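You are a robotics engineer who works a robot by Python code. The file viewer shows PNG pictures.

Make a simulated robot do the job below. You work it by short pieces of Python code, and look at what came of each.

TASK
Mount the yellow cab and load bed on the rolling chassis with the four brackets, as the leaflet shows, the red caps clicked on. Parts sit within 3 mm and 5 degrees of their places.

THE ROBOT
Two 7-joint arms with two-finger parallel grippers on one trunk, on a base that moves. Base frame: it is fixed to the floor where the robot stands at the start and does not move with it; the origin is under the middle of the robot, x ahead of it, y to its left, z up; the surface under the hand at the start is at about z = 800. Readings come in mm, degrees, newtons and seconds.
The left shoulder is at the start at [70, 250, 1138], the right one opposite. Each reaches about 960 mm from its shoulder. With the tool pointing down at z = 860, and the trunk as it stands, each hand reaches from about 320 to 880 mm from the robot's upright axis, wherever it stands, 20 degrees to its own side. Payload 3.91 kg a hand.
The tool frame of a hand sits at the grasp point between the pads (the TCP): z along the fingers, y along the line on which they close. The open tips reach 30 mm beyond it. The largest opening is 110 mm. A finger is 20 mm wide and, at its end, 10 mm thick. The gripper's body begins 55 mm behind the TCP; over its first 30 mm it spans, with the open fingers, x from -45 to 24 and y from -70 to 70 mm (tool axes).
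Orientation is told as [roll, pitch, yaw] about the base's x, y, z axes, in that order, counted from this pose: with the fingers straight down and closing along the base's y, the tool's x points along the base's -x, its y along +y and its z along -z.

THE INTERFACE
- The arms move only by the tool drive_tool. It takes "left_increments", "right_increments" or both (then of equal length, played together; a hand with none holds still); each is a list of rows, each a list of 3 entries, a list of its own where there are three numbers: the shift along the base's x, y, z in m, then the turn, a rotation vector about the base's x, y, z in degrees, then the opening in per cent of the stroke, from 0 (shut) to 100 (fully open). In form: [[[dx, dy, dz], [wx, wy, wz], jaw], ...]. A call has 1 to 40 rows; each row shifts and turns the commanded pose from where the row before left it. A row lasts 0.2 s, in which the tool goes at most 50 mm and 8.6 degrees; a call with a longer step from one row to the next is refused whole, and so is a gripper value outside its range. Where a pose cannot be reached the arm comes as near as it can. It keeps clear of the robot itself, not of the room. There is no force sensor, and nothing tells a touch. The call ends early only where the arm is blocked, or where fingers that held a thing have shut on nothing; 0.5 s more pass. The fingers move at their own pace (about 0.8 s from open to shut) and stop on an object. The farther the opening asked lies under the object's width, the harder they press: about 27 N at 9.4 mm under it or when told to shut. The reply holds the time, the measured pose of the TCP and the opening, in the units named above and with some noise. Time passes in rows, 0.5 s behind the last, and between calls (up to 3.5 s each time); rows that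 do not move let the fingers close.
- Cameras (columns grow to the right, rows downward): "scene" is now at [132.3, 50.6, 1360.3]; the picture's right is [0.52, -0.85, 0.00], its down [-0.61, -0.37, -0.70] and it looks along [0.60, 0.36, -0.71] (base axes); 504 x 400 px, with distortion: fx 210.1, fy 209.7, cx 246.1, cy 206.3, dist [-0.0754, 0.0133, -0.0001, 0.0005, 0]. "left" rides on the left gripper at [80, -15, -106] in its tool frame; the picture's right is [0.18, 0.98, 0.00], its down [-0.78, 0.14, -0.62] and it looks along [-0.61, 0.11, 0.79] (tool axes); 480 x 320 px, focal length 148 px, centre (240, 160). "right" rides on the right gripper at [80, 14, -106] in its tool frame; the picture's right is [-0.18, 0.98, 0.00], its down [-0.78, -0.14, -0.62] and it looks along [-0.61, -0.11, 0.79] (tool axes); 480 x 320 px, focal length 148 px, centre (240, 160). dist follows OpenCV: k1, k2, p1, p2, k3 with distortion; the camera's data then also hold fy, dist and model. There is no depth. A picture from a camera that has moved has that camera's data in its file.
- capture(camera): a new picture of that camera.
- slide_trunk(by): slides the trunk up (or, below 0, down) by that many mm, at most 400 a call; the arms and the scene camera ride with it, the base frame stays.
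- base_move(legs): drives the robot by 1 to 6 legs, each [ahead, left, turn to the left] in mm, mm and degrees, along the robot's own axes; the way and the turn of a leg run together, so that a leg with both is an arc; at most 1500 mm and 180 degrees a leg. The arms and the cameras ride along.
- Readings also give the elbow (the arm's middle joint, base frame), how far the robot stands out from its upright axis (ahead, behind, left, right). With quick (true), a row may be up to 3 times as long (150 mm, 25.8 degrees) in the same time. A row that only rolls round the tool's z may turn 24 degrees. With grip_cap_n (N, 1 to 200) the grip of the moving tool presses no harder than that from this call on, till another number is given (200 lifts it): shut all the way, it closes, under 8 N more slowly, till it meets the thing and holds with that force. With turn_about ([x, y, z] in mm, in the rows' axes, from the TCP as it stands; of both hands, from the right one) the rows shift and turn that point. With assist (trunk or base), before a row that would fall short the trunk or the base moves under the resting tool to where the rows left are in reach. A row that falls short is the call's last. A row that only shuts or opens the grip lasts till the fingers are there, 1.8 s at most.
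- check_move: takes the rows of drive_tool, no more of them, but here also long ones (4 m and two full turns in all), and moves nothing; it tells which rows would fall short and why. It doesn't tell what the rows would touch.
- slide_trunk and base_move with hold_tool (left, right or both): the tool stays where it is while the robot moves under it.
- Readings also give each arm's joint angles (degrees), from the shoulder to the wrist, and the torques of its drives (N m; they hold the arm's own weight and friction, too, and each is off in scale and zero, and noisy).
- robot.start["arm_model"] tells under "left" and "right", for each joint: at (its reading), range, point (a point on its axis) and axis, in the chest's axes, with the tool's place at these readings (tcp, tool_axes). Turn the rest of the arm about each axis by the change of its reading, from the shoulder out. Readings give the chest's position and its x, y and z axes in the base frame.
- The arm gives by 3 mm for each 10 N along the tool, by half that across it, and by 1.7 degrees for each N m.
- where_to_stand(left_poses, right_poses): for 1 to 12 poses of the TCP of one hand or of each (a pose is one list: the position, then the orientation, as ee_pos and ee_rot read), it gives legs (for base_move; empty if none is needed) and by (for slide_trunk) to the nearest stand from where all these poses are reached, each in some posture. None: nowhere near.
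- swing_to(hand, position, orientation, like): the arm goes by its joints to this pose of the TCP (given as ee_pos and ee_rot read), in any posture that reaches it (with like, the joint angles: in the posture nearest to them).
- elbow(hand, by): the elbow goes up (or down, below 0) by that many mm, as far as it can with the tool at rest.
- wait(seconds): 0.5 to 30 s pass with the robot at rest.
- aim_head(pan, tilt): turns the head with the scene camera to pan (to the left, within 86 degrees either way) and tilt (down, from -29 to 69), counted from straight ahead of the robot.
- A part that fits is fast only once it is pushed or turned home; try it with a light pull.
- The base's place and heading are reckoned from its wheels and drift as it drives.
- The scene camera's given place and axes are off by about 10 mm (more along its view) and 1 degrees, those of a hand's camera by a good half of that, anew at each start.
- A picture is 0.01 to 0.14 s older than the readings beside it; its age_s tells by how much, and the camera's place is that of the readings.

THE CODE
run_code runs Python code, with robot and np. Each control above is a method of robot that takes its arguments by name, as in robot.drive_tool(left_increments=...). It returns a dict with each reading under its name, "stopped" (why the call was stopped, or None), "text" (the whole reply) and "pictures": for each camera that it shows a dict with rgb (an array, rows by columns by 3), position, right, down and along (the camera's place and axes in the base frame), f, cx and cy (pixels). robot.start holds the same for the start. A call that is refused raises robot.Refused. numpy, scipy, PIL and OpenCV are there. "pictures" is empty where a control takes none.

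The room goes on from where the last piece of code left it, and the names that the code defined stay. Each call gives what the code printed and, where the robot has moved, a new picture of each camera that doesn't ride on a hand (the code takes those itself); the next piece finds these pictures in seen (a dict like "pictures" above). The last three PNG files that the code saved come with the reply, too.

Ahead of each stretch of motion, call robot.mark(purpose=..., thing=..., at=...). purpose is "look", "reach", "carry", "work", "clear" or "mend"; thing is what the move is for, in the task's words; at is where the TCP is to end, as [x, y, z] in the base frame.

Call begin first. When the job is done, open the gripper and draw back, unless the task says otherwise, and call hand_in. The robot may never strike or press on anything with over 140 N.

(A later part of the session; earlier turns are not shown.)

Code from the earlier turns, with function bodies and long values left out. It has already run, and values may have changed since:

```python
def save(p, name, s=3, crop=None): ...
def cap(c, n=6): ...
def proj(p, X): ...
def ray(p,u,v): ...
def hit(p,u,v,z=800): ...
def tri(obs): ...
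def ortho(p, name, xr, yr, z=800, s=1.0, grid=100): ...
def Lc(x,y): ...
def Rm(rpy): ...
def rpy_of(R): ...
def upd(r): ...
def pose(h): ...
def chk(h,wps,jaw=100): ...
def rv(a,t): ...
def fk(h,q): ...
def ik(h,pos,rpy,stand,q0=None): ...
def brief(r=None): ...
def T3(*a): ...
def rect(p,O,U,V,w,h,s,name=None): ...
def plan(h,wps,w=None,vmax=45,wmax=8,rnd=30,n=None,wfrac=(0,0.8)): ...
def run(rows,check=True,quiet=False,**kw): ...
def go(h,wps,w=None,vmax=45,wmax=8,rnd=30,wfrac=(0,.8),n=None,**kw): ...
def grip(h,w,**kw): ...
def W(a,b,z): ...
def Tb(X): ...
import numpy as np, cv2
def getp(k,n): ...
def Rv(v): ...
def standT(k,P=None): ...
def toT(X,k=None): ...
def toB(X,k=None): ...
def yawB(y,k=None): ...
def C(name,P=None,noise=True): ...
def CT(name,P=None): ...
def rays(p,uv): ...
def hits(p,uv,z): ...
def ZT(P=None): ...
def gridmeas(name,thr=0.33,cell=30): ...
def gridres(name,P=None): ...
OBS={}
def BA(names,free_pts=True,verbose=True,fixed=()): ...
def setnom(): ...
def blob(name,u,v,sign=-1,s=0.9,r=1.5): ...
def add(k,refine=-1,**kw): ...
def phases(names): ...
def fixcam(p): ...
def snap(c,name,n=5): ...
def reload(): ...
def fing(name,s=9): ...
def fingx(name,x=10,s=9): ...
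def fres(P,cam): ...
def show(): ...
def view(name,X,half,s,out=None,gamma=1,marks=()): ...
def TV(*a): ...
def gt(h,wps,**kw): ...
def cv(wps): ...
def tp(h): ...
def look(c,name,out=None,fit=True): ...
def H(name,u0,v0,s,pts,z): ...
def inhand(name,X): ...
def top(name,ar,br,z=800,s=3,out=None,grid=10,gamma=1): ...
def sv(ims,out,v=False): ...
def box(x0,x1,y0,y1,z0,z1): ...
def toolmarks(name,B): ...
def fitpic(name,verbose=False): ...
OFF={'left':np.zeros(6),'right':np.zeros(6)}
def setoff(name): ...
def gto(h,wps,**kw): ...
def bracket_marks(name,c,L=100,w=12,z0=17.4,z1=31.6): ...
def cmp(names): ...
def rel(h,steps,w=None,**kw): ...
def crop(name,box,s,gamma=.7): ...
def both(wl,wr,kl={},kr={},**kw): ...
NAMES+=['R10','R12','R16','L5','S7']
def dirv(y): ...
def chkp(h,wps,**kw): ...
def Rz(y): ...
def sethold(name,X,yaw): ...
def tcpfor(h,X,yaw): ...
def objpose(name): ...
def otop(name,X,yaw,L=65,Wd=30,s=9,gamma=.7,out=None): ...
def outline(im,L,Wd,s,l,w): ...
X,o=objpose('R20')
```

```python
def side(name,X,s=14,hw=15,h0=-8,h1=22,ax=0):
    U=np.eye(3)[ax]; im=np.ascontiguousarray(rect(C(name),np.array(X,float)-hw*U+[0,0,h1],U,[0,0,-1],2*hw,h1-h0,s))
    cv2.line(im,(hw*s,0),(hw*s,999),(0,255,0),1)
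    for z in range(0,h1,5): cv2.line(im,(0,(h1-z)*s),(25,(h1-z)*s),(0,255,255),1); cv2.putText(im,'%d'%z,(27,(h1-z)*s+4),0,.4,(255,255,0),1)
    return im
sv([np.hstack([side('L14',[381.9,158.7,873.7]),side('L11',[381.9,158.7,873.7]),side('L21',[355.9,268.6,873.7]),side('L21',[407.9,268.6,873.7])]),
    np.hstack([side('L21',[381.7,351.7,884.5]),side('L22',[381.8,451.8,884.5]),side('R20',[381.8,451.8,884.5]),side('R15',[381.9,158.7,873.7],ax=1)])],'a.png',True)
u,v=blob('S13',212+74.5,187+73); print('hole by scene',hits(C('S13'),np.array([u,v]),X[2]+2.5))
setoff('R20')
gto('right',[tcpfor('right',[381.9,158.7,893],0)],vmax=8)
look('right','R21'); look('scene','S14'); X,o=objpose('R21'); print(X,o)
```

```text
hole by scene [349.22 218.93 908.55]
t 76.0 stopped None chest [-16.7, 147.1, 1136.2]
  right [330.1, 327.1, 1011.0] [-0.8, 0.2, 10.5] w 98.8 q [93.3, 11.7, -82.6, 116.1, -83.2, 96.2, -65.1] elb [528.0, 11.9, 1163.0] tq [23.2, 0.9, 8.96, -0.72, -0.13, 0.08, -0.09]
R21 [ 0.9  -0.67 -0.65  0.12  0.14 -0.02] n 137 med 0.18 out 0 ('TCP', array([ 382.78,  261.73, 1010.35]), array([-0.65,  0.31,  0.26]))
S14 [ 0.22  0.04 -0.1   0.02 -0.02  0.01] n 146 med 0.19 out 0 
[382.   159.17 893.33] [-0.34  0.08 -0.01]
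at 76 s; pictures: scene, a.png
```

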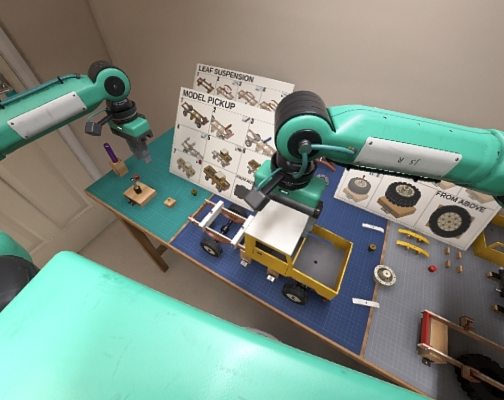

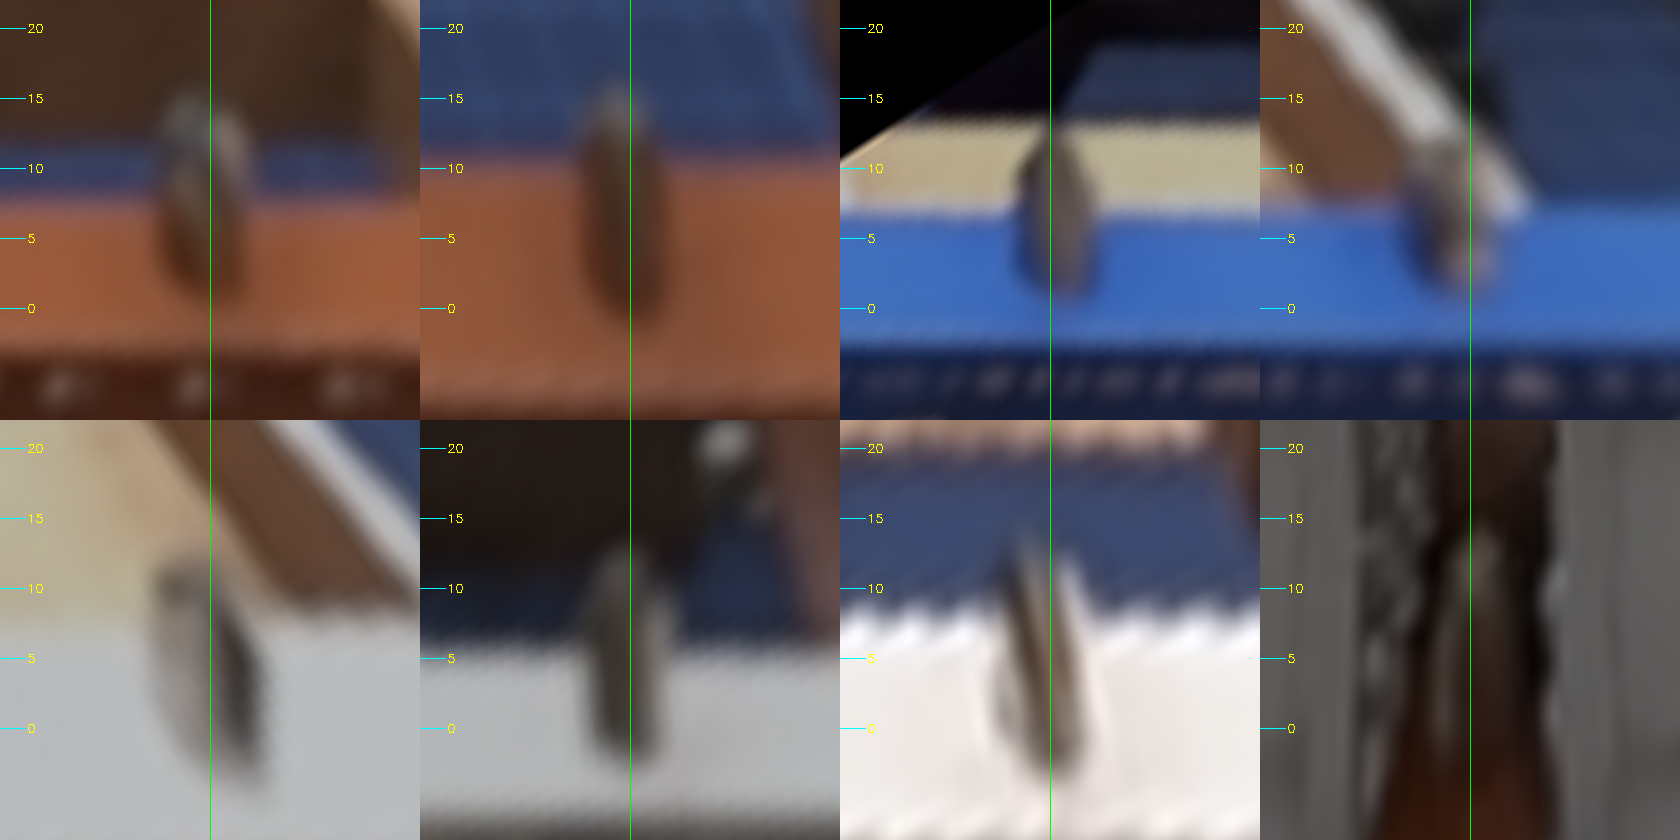

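```python
uv=proj(C('S14'),X+[0,0,2]); u,v=blob('S14',*uv,s=1.2); Hs=hits(C('S14'),np.array([u,v]),X[2]+2); print('hole by scene',Hs)
if np.abs(Hs[:2]-X[:2]).max()<2:
    rel('right',[(-.3,-.5,-3),(0,0,-3),(0,0,-3),(0,0,-2.5),(0,0,-2.5)])
    look('right','R22'); X,o=objpose('R22'); print(X,o)
    look('scene','S15')
    sv([crop(k,(85,40,310,200),4,1) for k in('R21','R22')],'b.png')
    view('S15',[382,200,900],60,10,'c.png',.8);
```

```text
hole by scene [382.65 159.52 895.33]
t 77.2 stopped None chest [-16.7, 146.9, 1136.2]
  right [332.7, 325.4, 998.5] [-0.5, 0.5, 10.5] w 98.8 q [92.1, 12.0, -83.8, 116.3, -84.7, 95.4, -65.3] elb [524.9, 11.8, 1153.9] tq [23.11, 1.33, 8.79, -1.05, -0.36, 0.23, -0.03]
R22 [-0.27  0.06 -2.15 -0.09  0.01 -0.  ] n 137 med 0.19 out 0 ('TCP', array([384.01, 260.53, 996.35]), array([-0.59,  0.53,  0.28]))
[382.84 158.1  879.22] [-0.27  0.29  0.01]
S15 [ 0.15  0.03 -0.05  0.02 -0.02  0.01] n 146 med 0.21 out 0
at 77 s; pictures: scene, b.png, c.png
```

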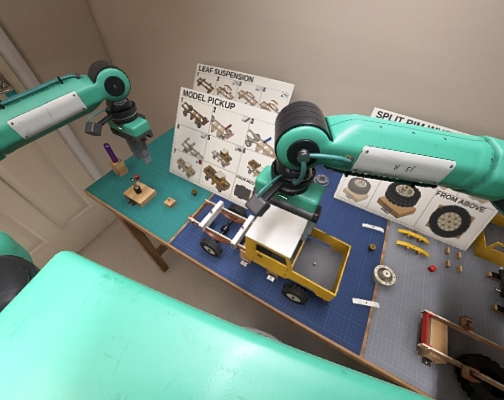

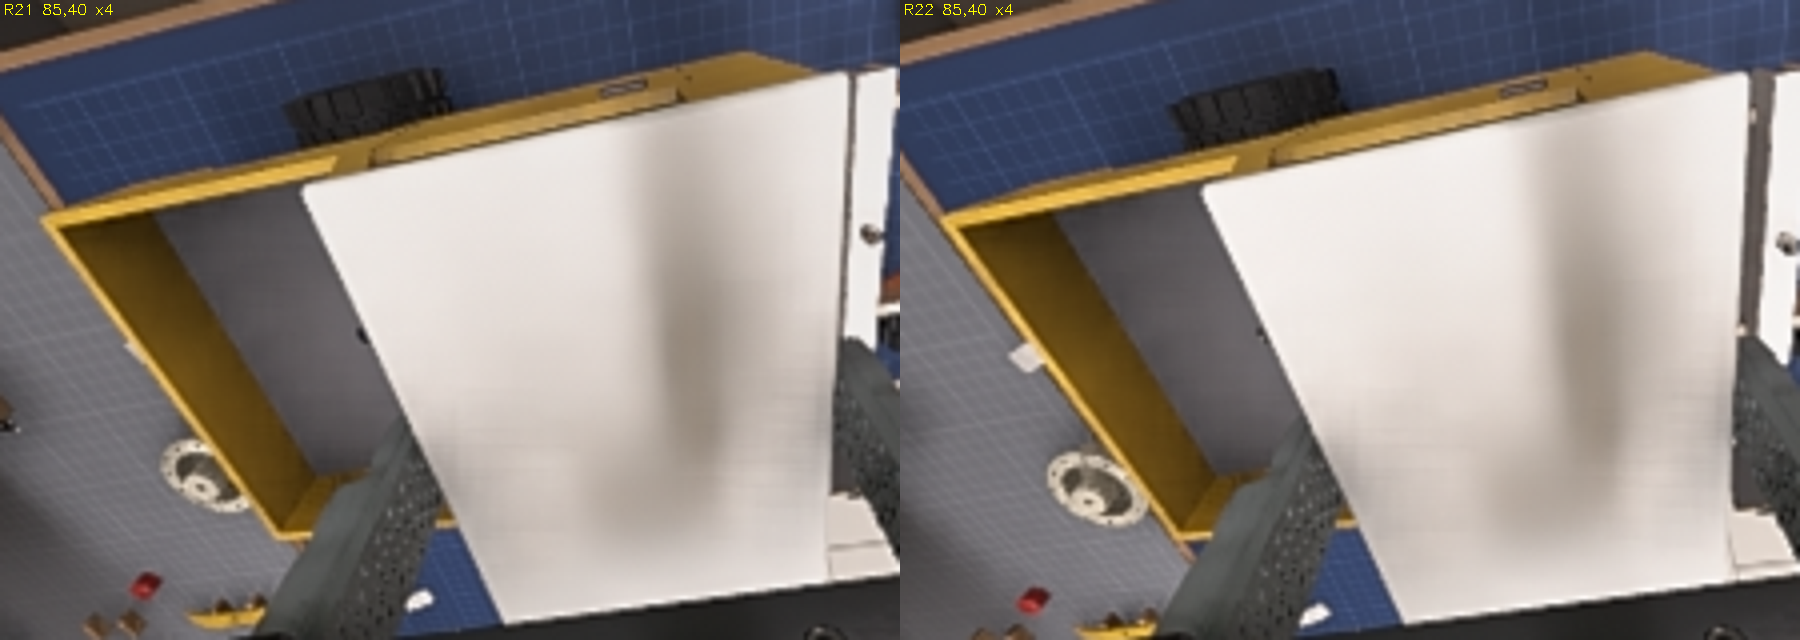

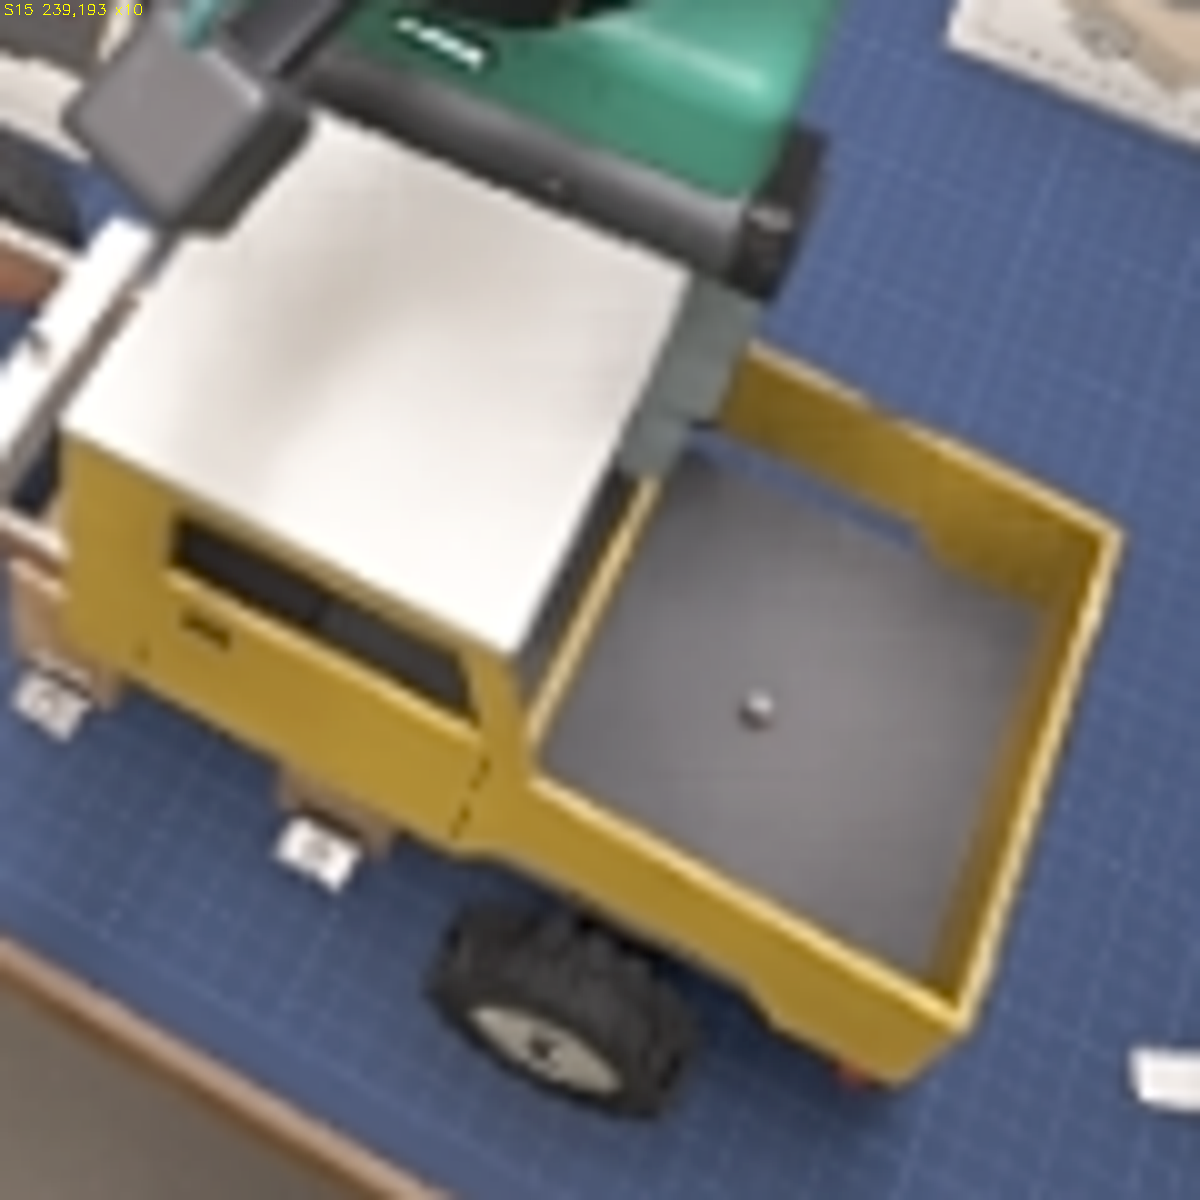

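```python
rel('right',[(-.7,.3,-2.5),(0,0,-2.5),(0,0,-2.5)])
look('right','R23'); X,o=objpose('R23'); print(X,o)
look('scene','S16')
sv([crop(k,(85,40,310,200),4,1) for k in('R22','R23')],'b.png')
# bed geometry
for k,v in {'far-left top':[('R3',978,440),('R4',1116,499),('R6',1237,606)],'far-left floor':[('R3',952,408),('R4',1062,447),('R6',1150,522)],
  'head left top':[('R3',1128,90),('R2',698,468),('S0',(375+360/14)*3,(185+525/14)*3)],'head right top':[('R2',538,502),('R1',80,490),('S0',(375+975/14)*3,(185+690/14)*3),('R16',102,608)],
  'far-right top':[('S0',(375+710/14)*3,(185+290/14)*3),('S1',778,393)]}.items():
    print(k,TV(*[(n_,0,0,3,u,v_) for n_,u,v_ in v]))
print('hole1',TV(('R3',0,0,3,880,208),('R4',0,0,3,1022,112),('R6',0,0,3,1179,89)))
print('hole2',TV(('R3',0,0,3,868,373),('R4',0,0,3,951,391),('R6',0,0,3,1021,457),('R2',0,0,3,687,538)))
sv([top(k,(690,885),(-410,-260),800.6,4.3,grid=10,gamma=.6) for k in('R3','R4','R6')],'a.png')
```

```text
t 78.0 stopped None chest [-17.1, 145.5, 1137.8]
  right [330.9, 325.1, 994.0] [-0.7, 0.1, 10.4] w 98.8 q [91.9, 11.8, -84.1, 116.4, -85.3, 95.3, -65.0] elb [524.3, 13.6, 1154.3] tq [17.76, -0.72, 3.51, -0.57, -0.24, -0.42, -0.12]
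R23 [0.13 0.43 0.1  0.07 0.06 0.05] n 133 med 0.18 out 0 ('TCP', array([382.65, 260.84, 994.1 ]), array([-0.62,  0.15,  0.23]))
[382.15 158.36 877.01] [-0.3  -0.08 -0.04]
S16 [ 0.05 -0.15 -0.2   0.03 -0.04  0.01] n 149 med 0.21 out 0 
far-left top (array([ 879.81, -269.72,  836.56]), [array([ 0.1, -0. ]), array([-0.4, -0. ]), array([0.3, 0.1])])
far-left floor (array([ 876.66, -271.93,  798.06]), [array([0.1, 0.2]), array([-0.5, -0.4]), array([0.5, 0.2])])
head left top (array([ 700.23, -274.81,  878.42]), [array([-0.5,  0.9]), array([ 1.3, -0.5]), array([1. , 0.2])])
head right top (array([ 698.95, -400.36,  876.31]), [array([ 0.1, -0. ]), array([-0.5,  0.4]), array([-0.3,  0.5]), array([0.1, 0.4])])
far-right top (array([ 869.6 , -398.28,  842.38]), [array([-0.1,  0.1]), array([-0. , -0.1])])
hole1 (array([ 737.64, -336.66,  799.32]), [array([0.2, 0.1]), array([-0.8,  0.1]), array([ 0.7, -0.5])])
hole2 (array([ 838.6 , -336.53,  798.82]), [array([0.1, 0. ]), array([-0.5, -0. ]), array([0.4, 0.1]), array([-0., -0.])])
at 78 s; pictures: scene, b.png, a.png
```

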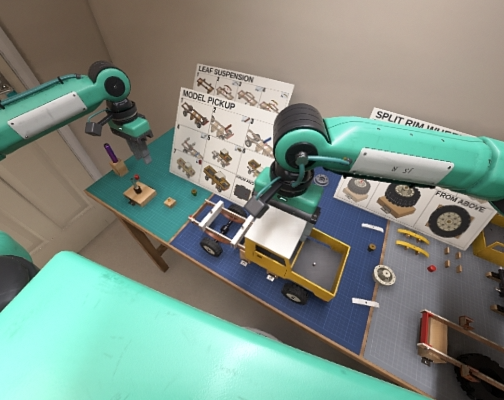

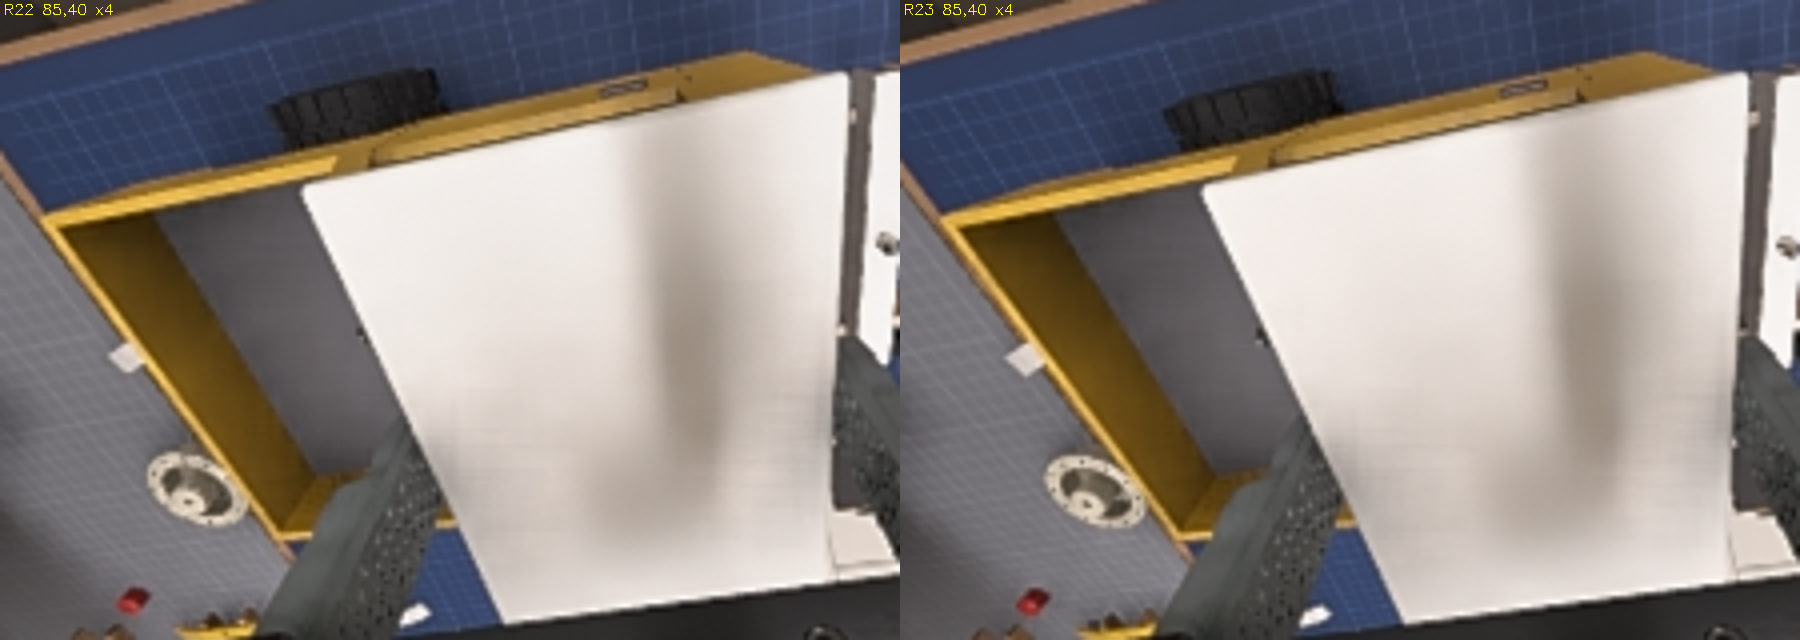

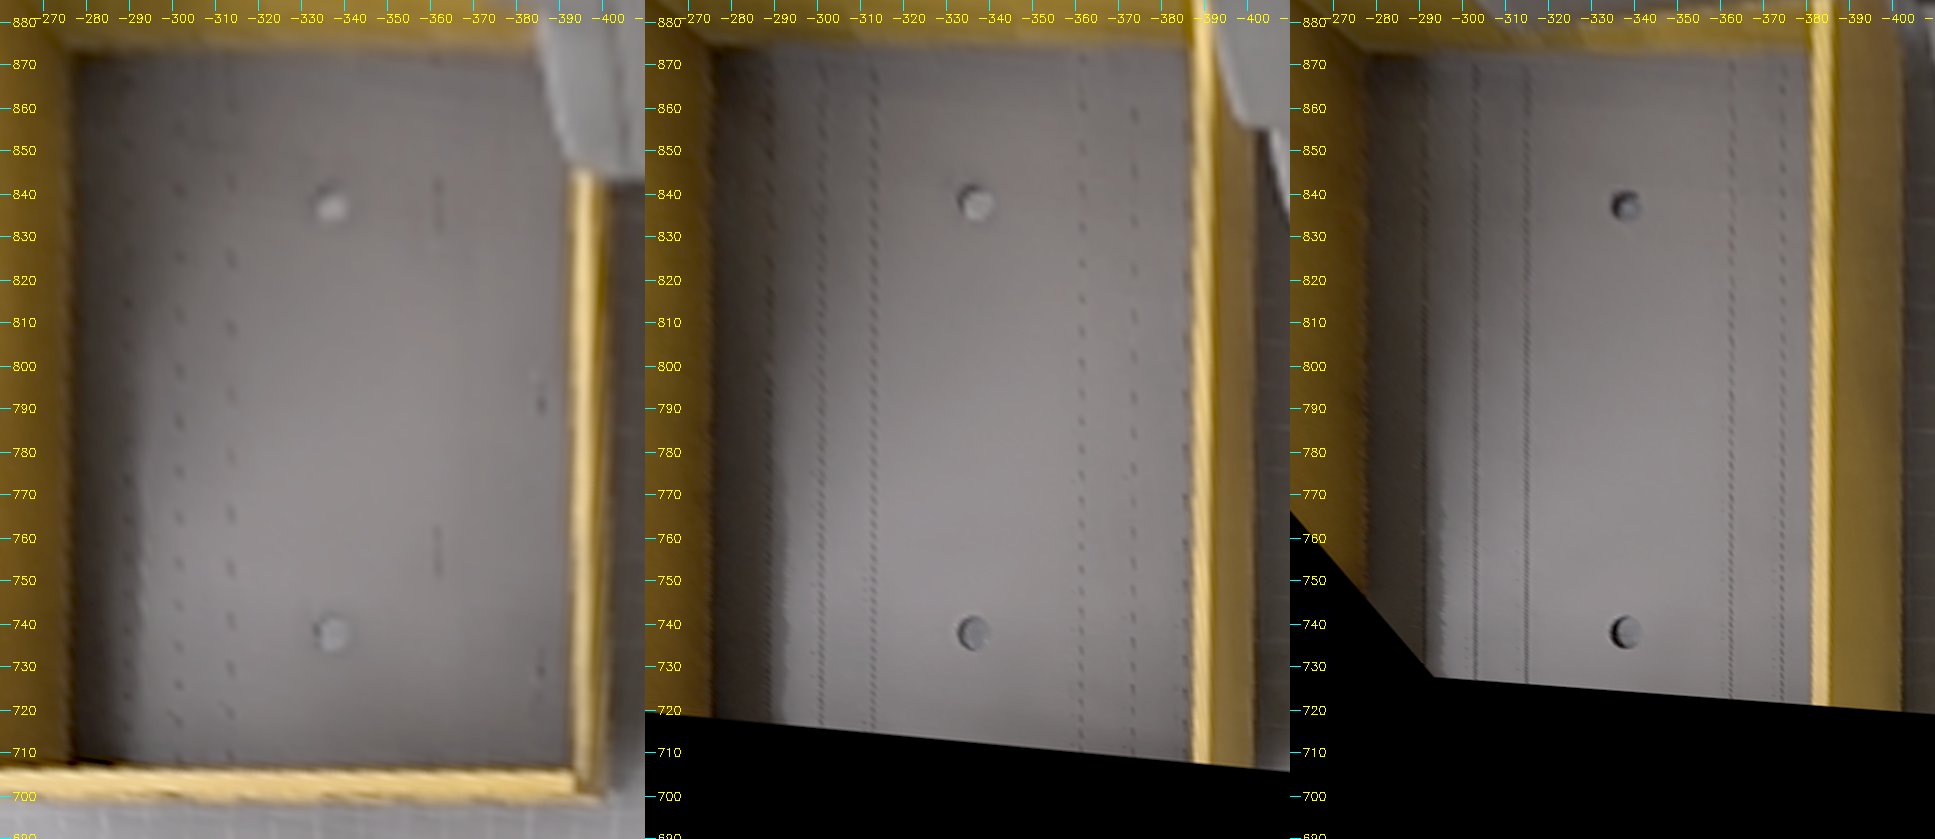

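```python
q=C('L0'); s_=C('S0')
for uv,y in [((38/8+13,585/8-1),0),((38/8+13,585/8-1),-30),((72/8+13,440/8-1),-15),((180/8+13,682/8-1),-30)]:
    d=rays(s_,np.array(uv))@q['RT']; o_=(s_['position']-q['T'])@q['RT']; print(o_+d*(y-o_[1])/d[1])
robot.mark(purpose='clear',thing='yellow cab',at=list(toB([382,261,1045])))
rel('right',[(0,0,4)],quiet=True)
grip('right',110)
look('right','R24')
sv([outline(otop('R24',[381.9,260.1,976.2],0,L=80,Wd=70,s=7,gamma=1),80,70,7,65.5,50)],'c.png')
OFF['right'][:]=[-.5,.3,-.3,0,0,0]
wp=[(382.5,260.5,1050,0),(560,-110,1030,-100),(740,-400,990,-179),(760,-400,925,-180)]
print(robot.check_move(right_increments=plan('right',cv(wp),rnd=22))['text'])
```

```text
[  99.56    0.   -121.89]
[ 106.8   -30.   -125.75]
[  86.51  -15.   -142.52]
[  95.66  -30.   -108.12]
t 79.0 stopped None chest [-15.8, 146.0, 1137.6]
  right [330.3, 326.3, 992.1] [-0.7, 0.2, 10.4] w 109.9 q [91.8, 11.7, -84.2, 116.5, -85.3, 95.2, -65.0] elb [526.0, 13.3, 1152.3] tq [22.24, 0.48, 8.33, -0.32, -0.07, 0.08, -0.05]
R24 [0.87 0.14 0.03 0.02 0.03 0.04] n 138 med 0.17 out 0 ('TCP', array([382.95, 261.72, 992.13]), array([-0.68,  0.22,  0.22]))
every row is in reach
at 79 s; pictures: scene, c.png
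```

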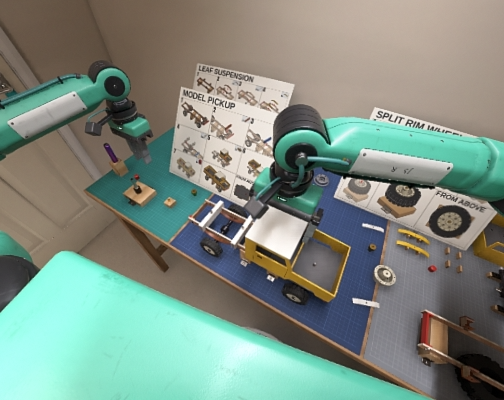

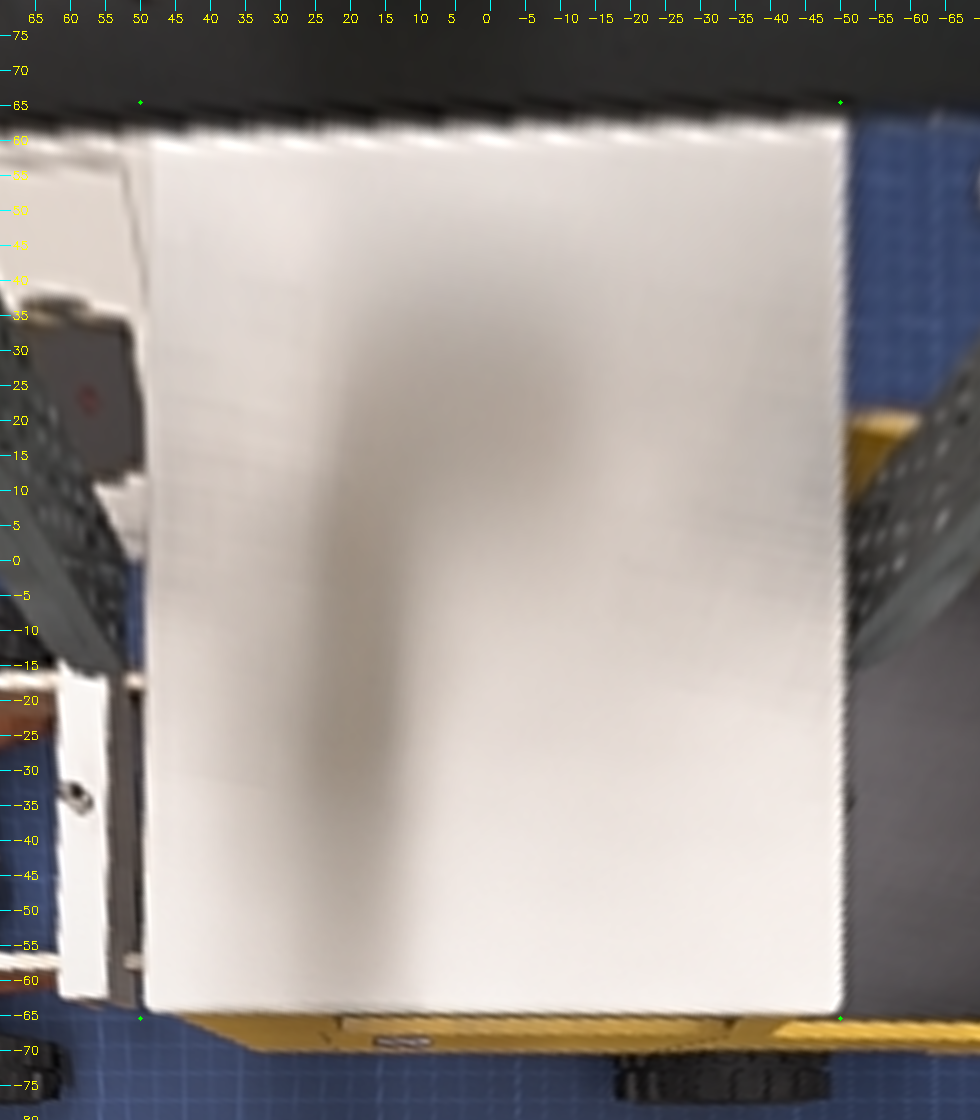

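```python
robot.mark(purpose='reach',thing='load bed',at=list(toB([775,-400,840])))
r=gto('right',[(382.5,260.8,1052,0),(560,-110,1030,-100),(755,-400,985,-179),(772,-400,915,-180)],rnd=24,w=22,wfrac=(.3,1))
look('right','R25','a.png'); look('scene','S17','c.png')
sv([top('R25',(690,885),(-430,-260),z,5,grid=10,gamma=.6) for z in(800.6,839.6)],'b.png')
```

```text
t 85.0 stopped None chest [-16.6, 144.2, 1140.8]
  right [832.8, -256.7, 916.2] [0.0, 0.4, -169.6] w 22.0 q [83.7, 58.6, -83.7, 47.9, -93.1, 87.9, -0.9] elb [461.0, -299.0, 1120.0] tq [22.83, 3.16, 5.95, 0.71, -0.28, -0.02, -0.05]
R25 [ 1.92 -0.33  0.02  0.27  0.02  0.07] n 21 med 0.18 out 0 ('TCP', array([ 774.99, -401.84,  916.22]), array([  -0.27,    0.42, -179.75]))
S17 [ 0.12 -0.06 -0.12  0.02 -0.02  0.01] n 175 med 0.22 out 0
at 85 s; pictures: scene, a.png, c.png, b.png
```

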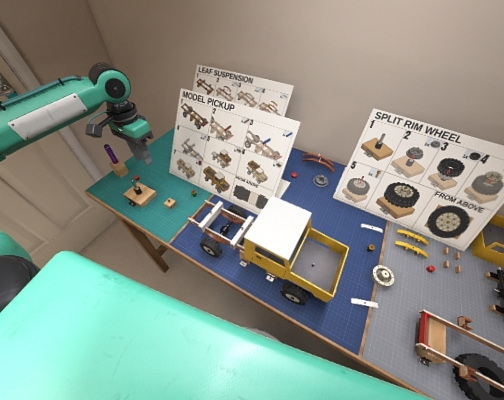

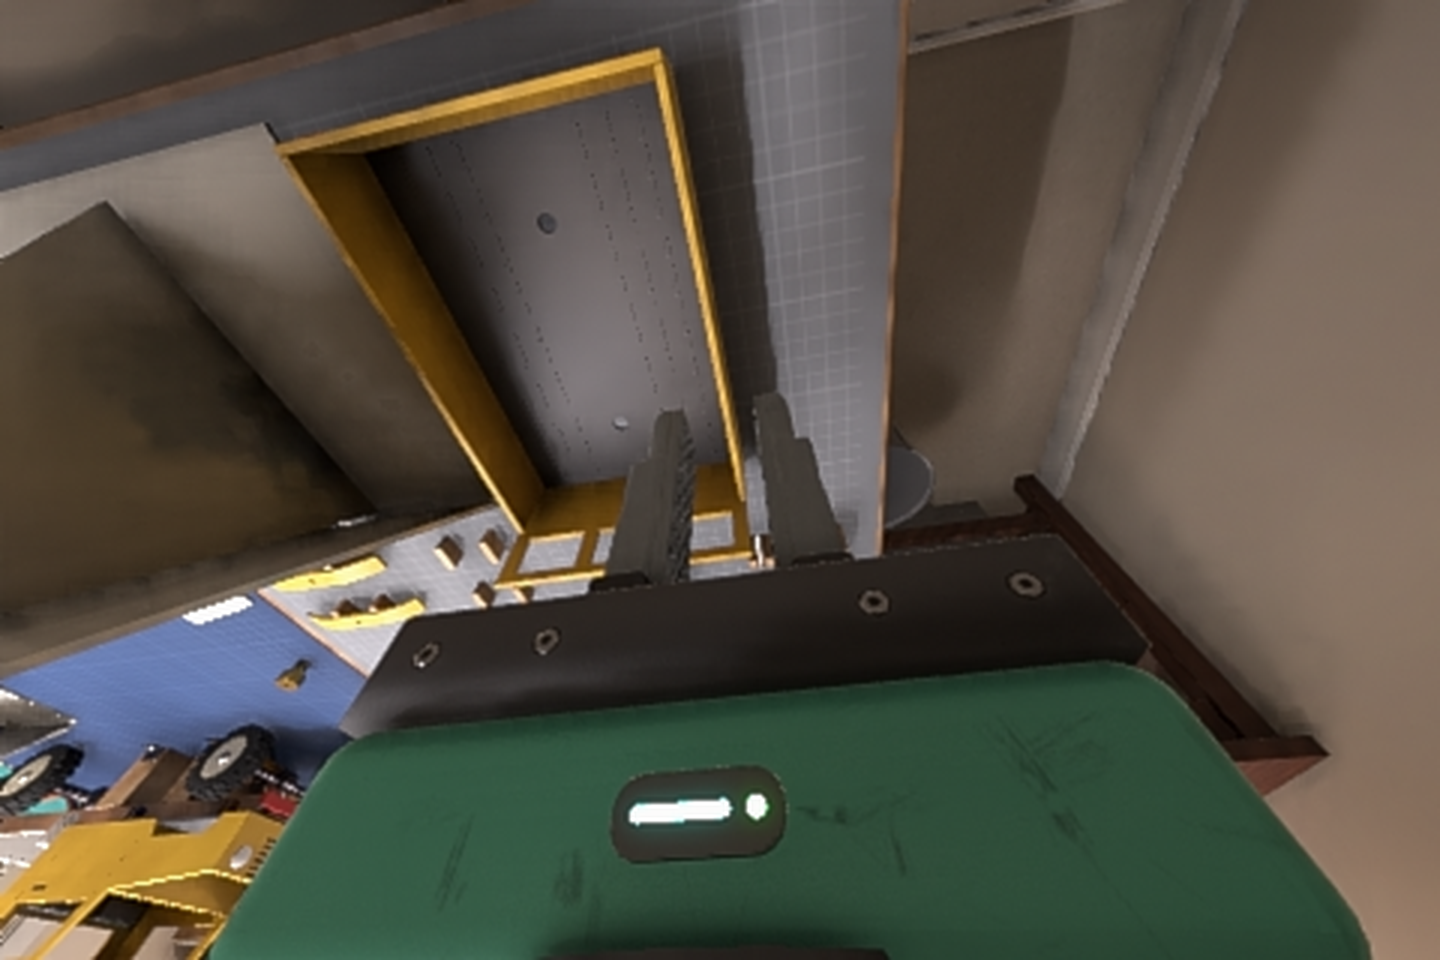

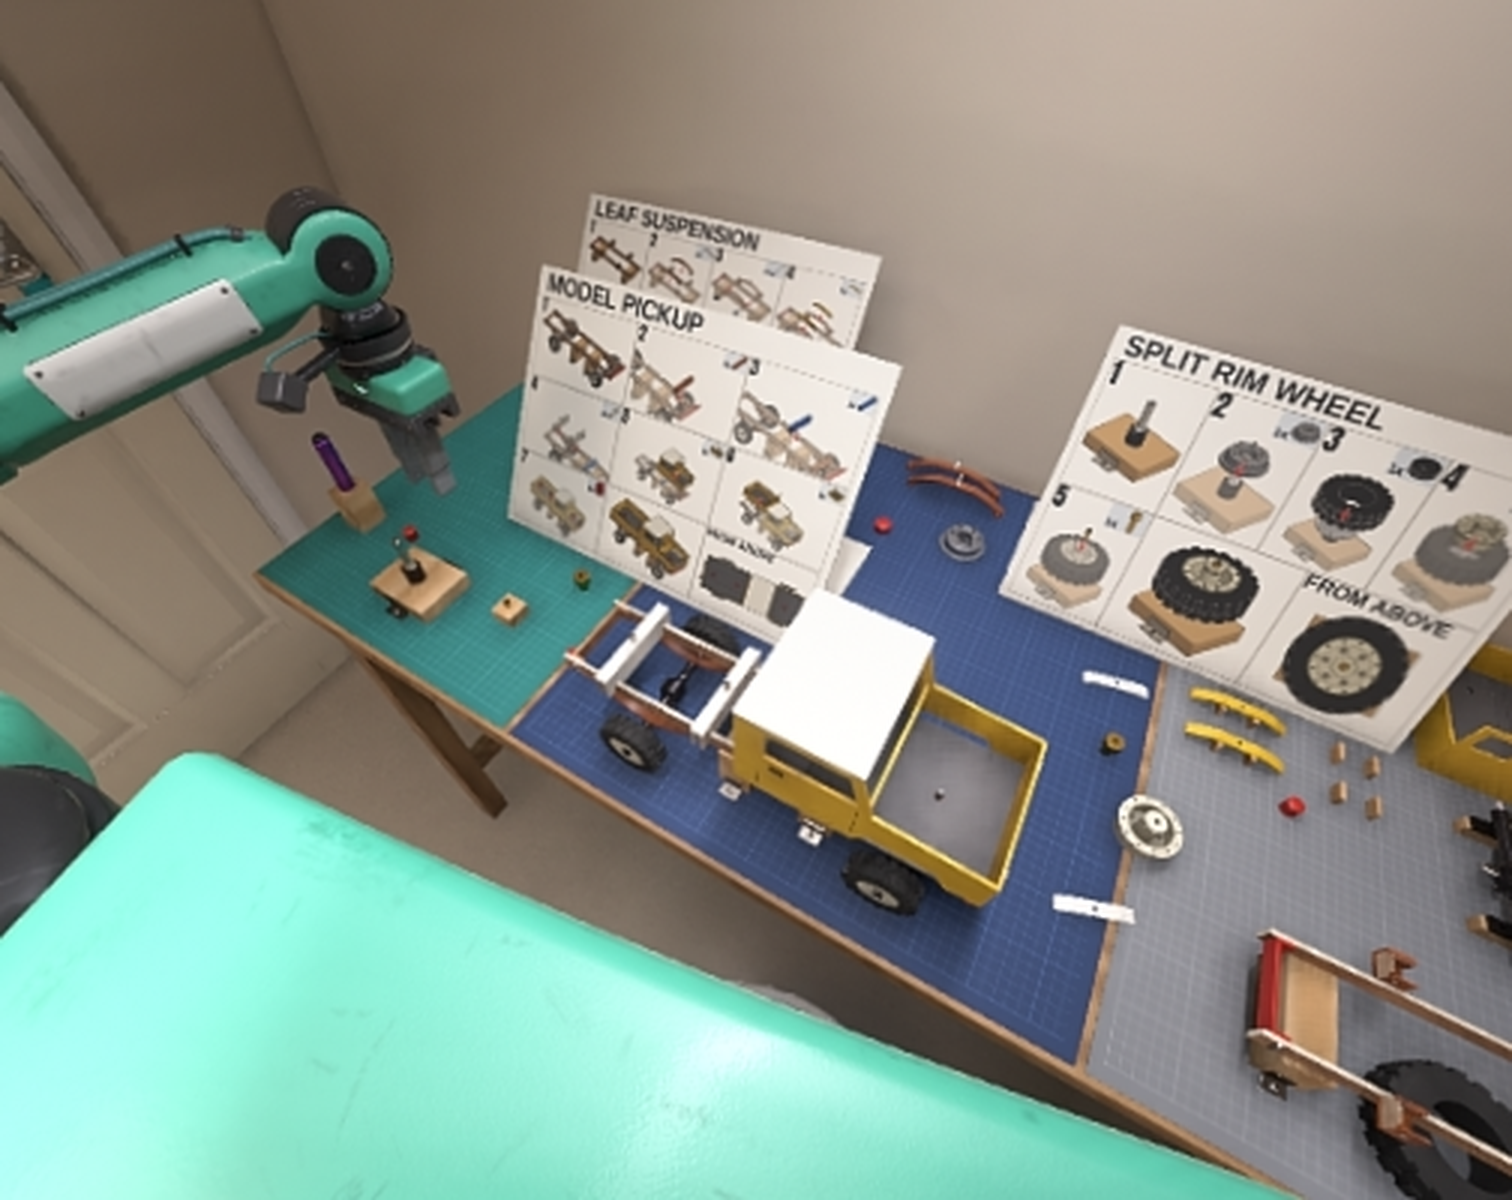

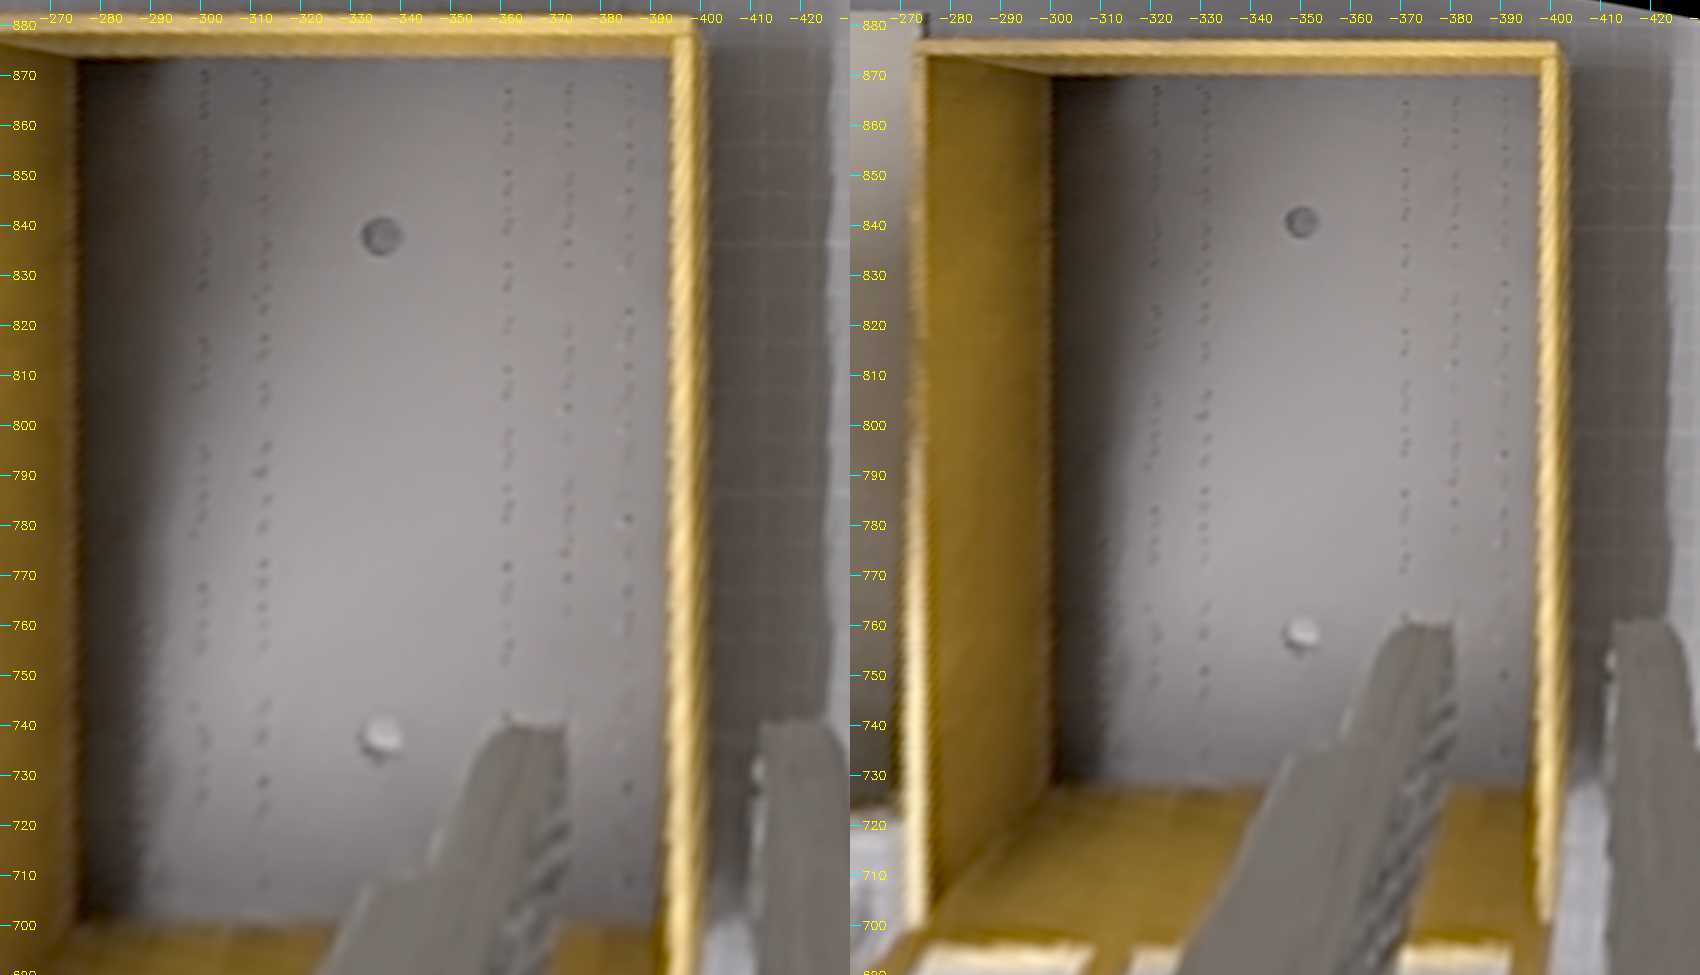

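```python
setoff('R25')
gto('right',[(775,-399.7,841,-180)],vmax=24)
look('right','R26')
if abs(C('R26')['T'][2]-841)<5:
    grip('right',0)
    look('right','R27','a.png')
    sv([top(k,(690,885),(-430,-260),800.6,5,grid=10,gamma=.6) for k in('R26','R27')],'b.png')
```

```text
t 86.5 stopped None chest [-16.6, 144.1, 1140.8]
  right [833.0, -257.1, 841.3] [0.4, -0.3, -169.6] w 22.0 q [76.8, 56.1, -83.8, 43.8, -92.0, 81.4, -2.5] elb [466.0, -285.6, 1090.3] tq [23.52, 4.81, 5.67, 0.22, -0.15, 0.1, -0.08]
R26 [ 1.84  0.95 -0.74  0.05 -0.05  0.07] n 13 med 0.13 out 0 ('TCP', array([ 775.27, -400.99,  840.56]), array([   0.36,   -0.24, -179.75]))
t 87.3 stopped None chest [-16.5, 144.1, 1140.8]
  right [833.2, -256.9, 841.3] [0.2, -0.2, -169.6] w 2.6 q [76.8, 56.1, -83.7, 43.6, -91.8, 81.5, -2.6] elb [466.0, -285.6, 1090.3] tq [22.26, 5.28, 5.35, -0.14, -0.25, 0.17, -0.16]
R27 [ 1.85  0.94 -0.6   0.04 -0.05  0.04] n 15 med 0.12 out 0 ('TCP', array([ 775.51, -400.84,  840.7 ]), array([   0.17,   -0.15, -179.78]))
at 87 s; pictures: scene, a.png, b.png
```

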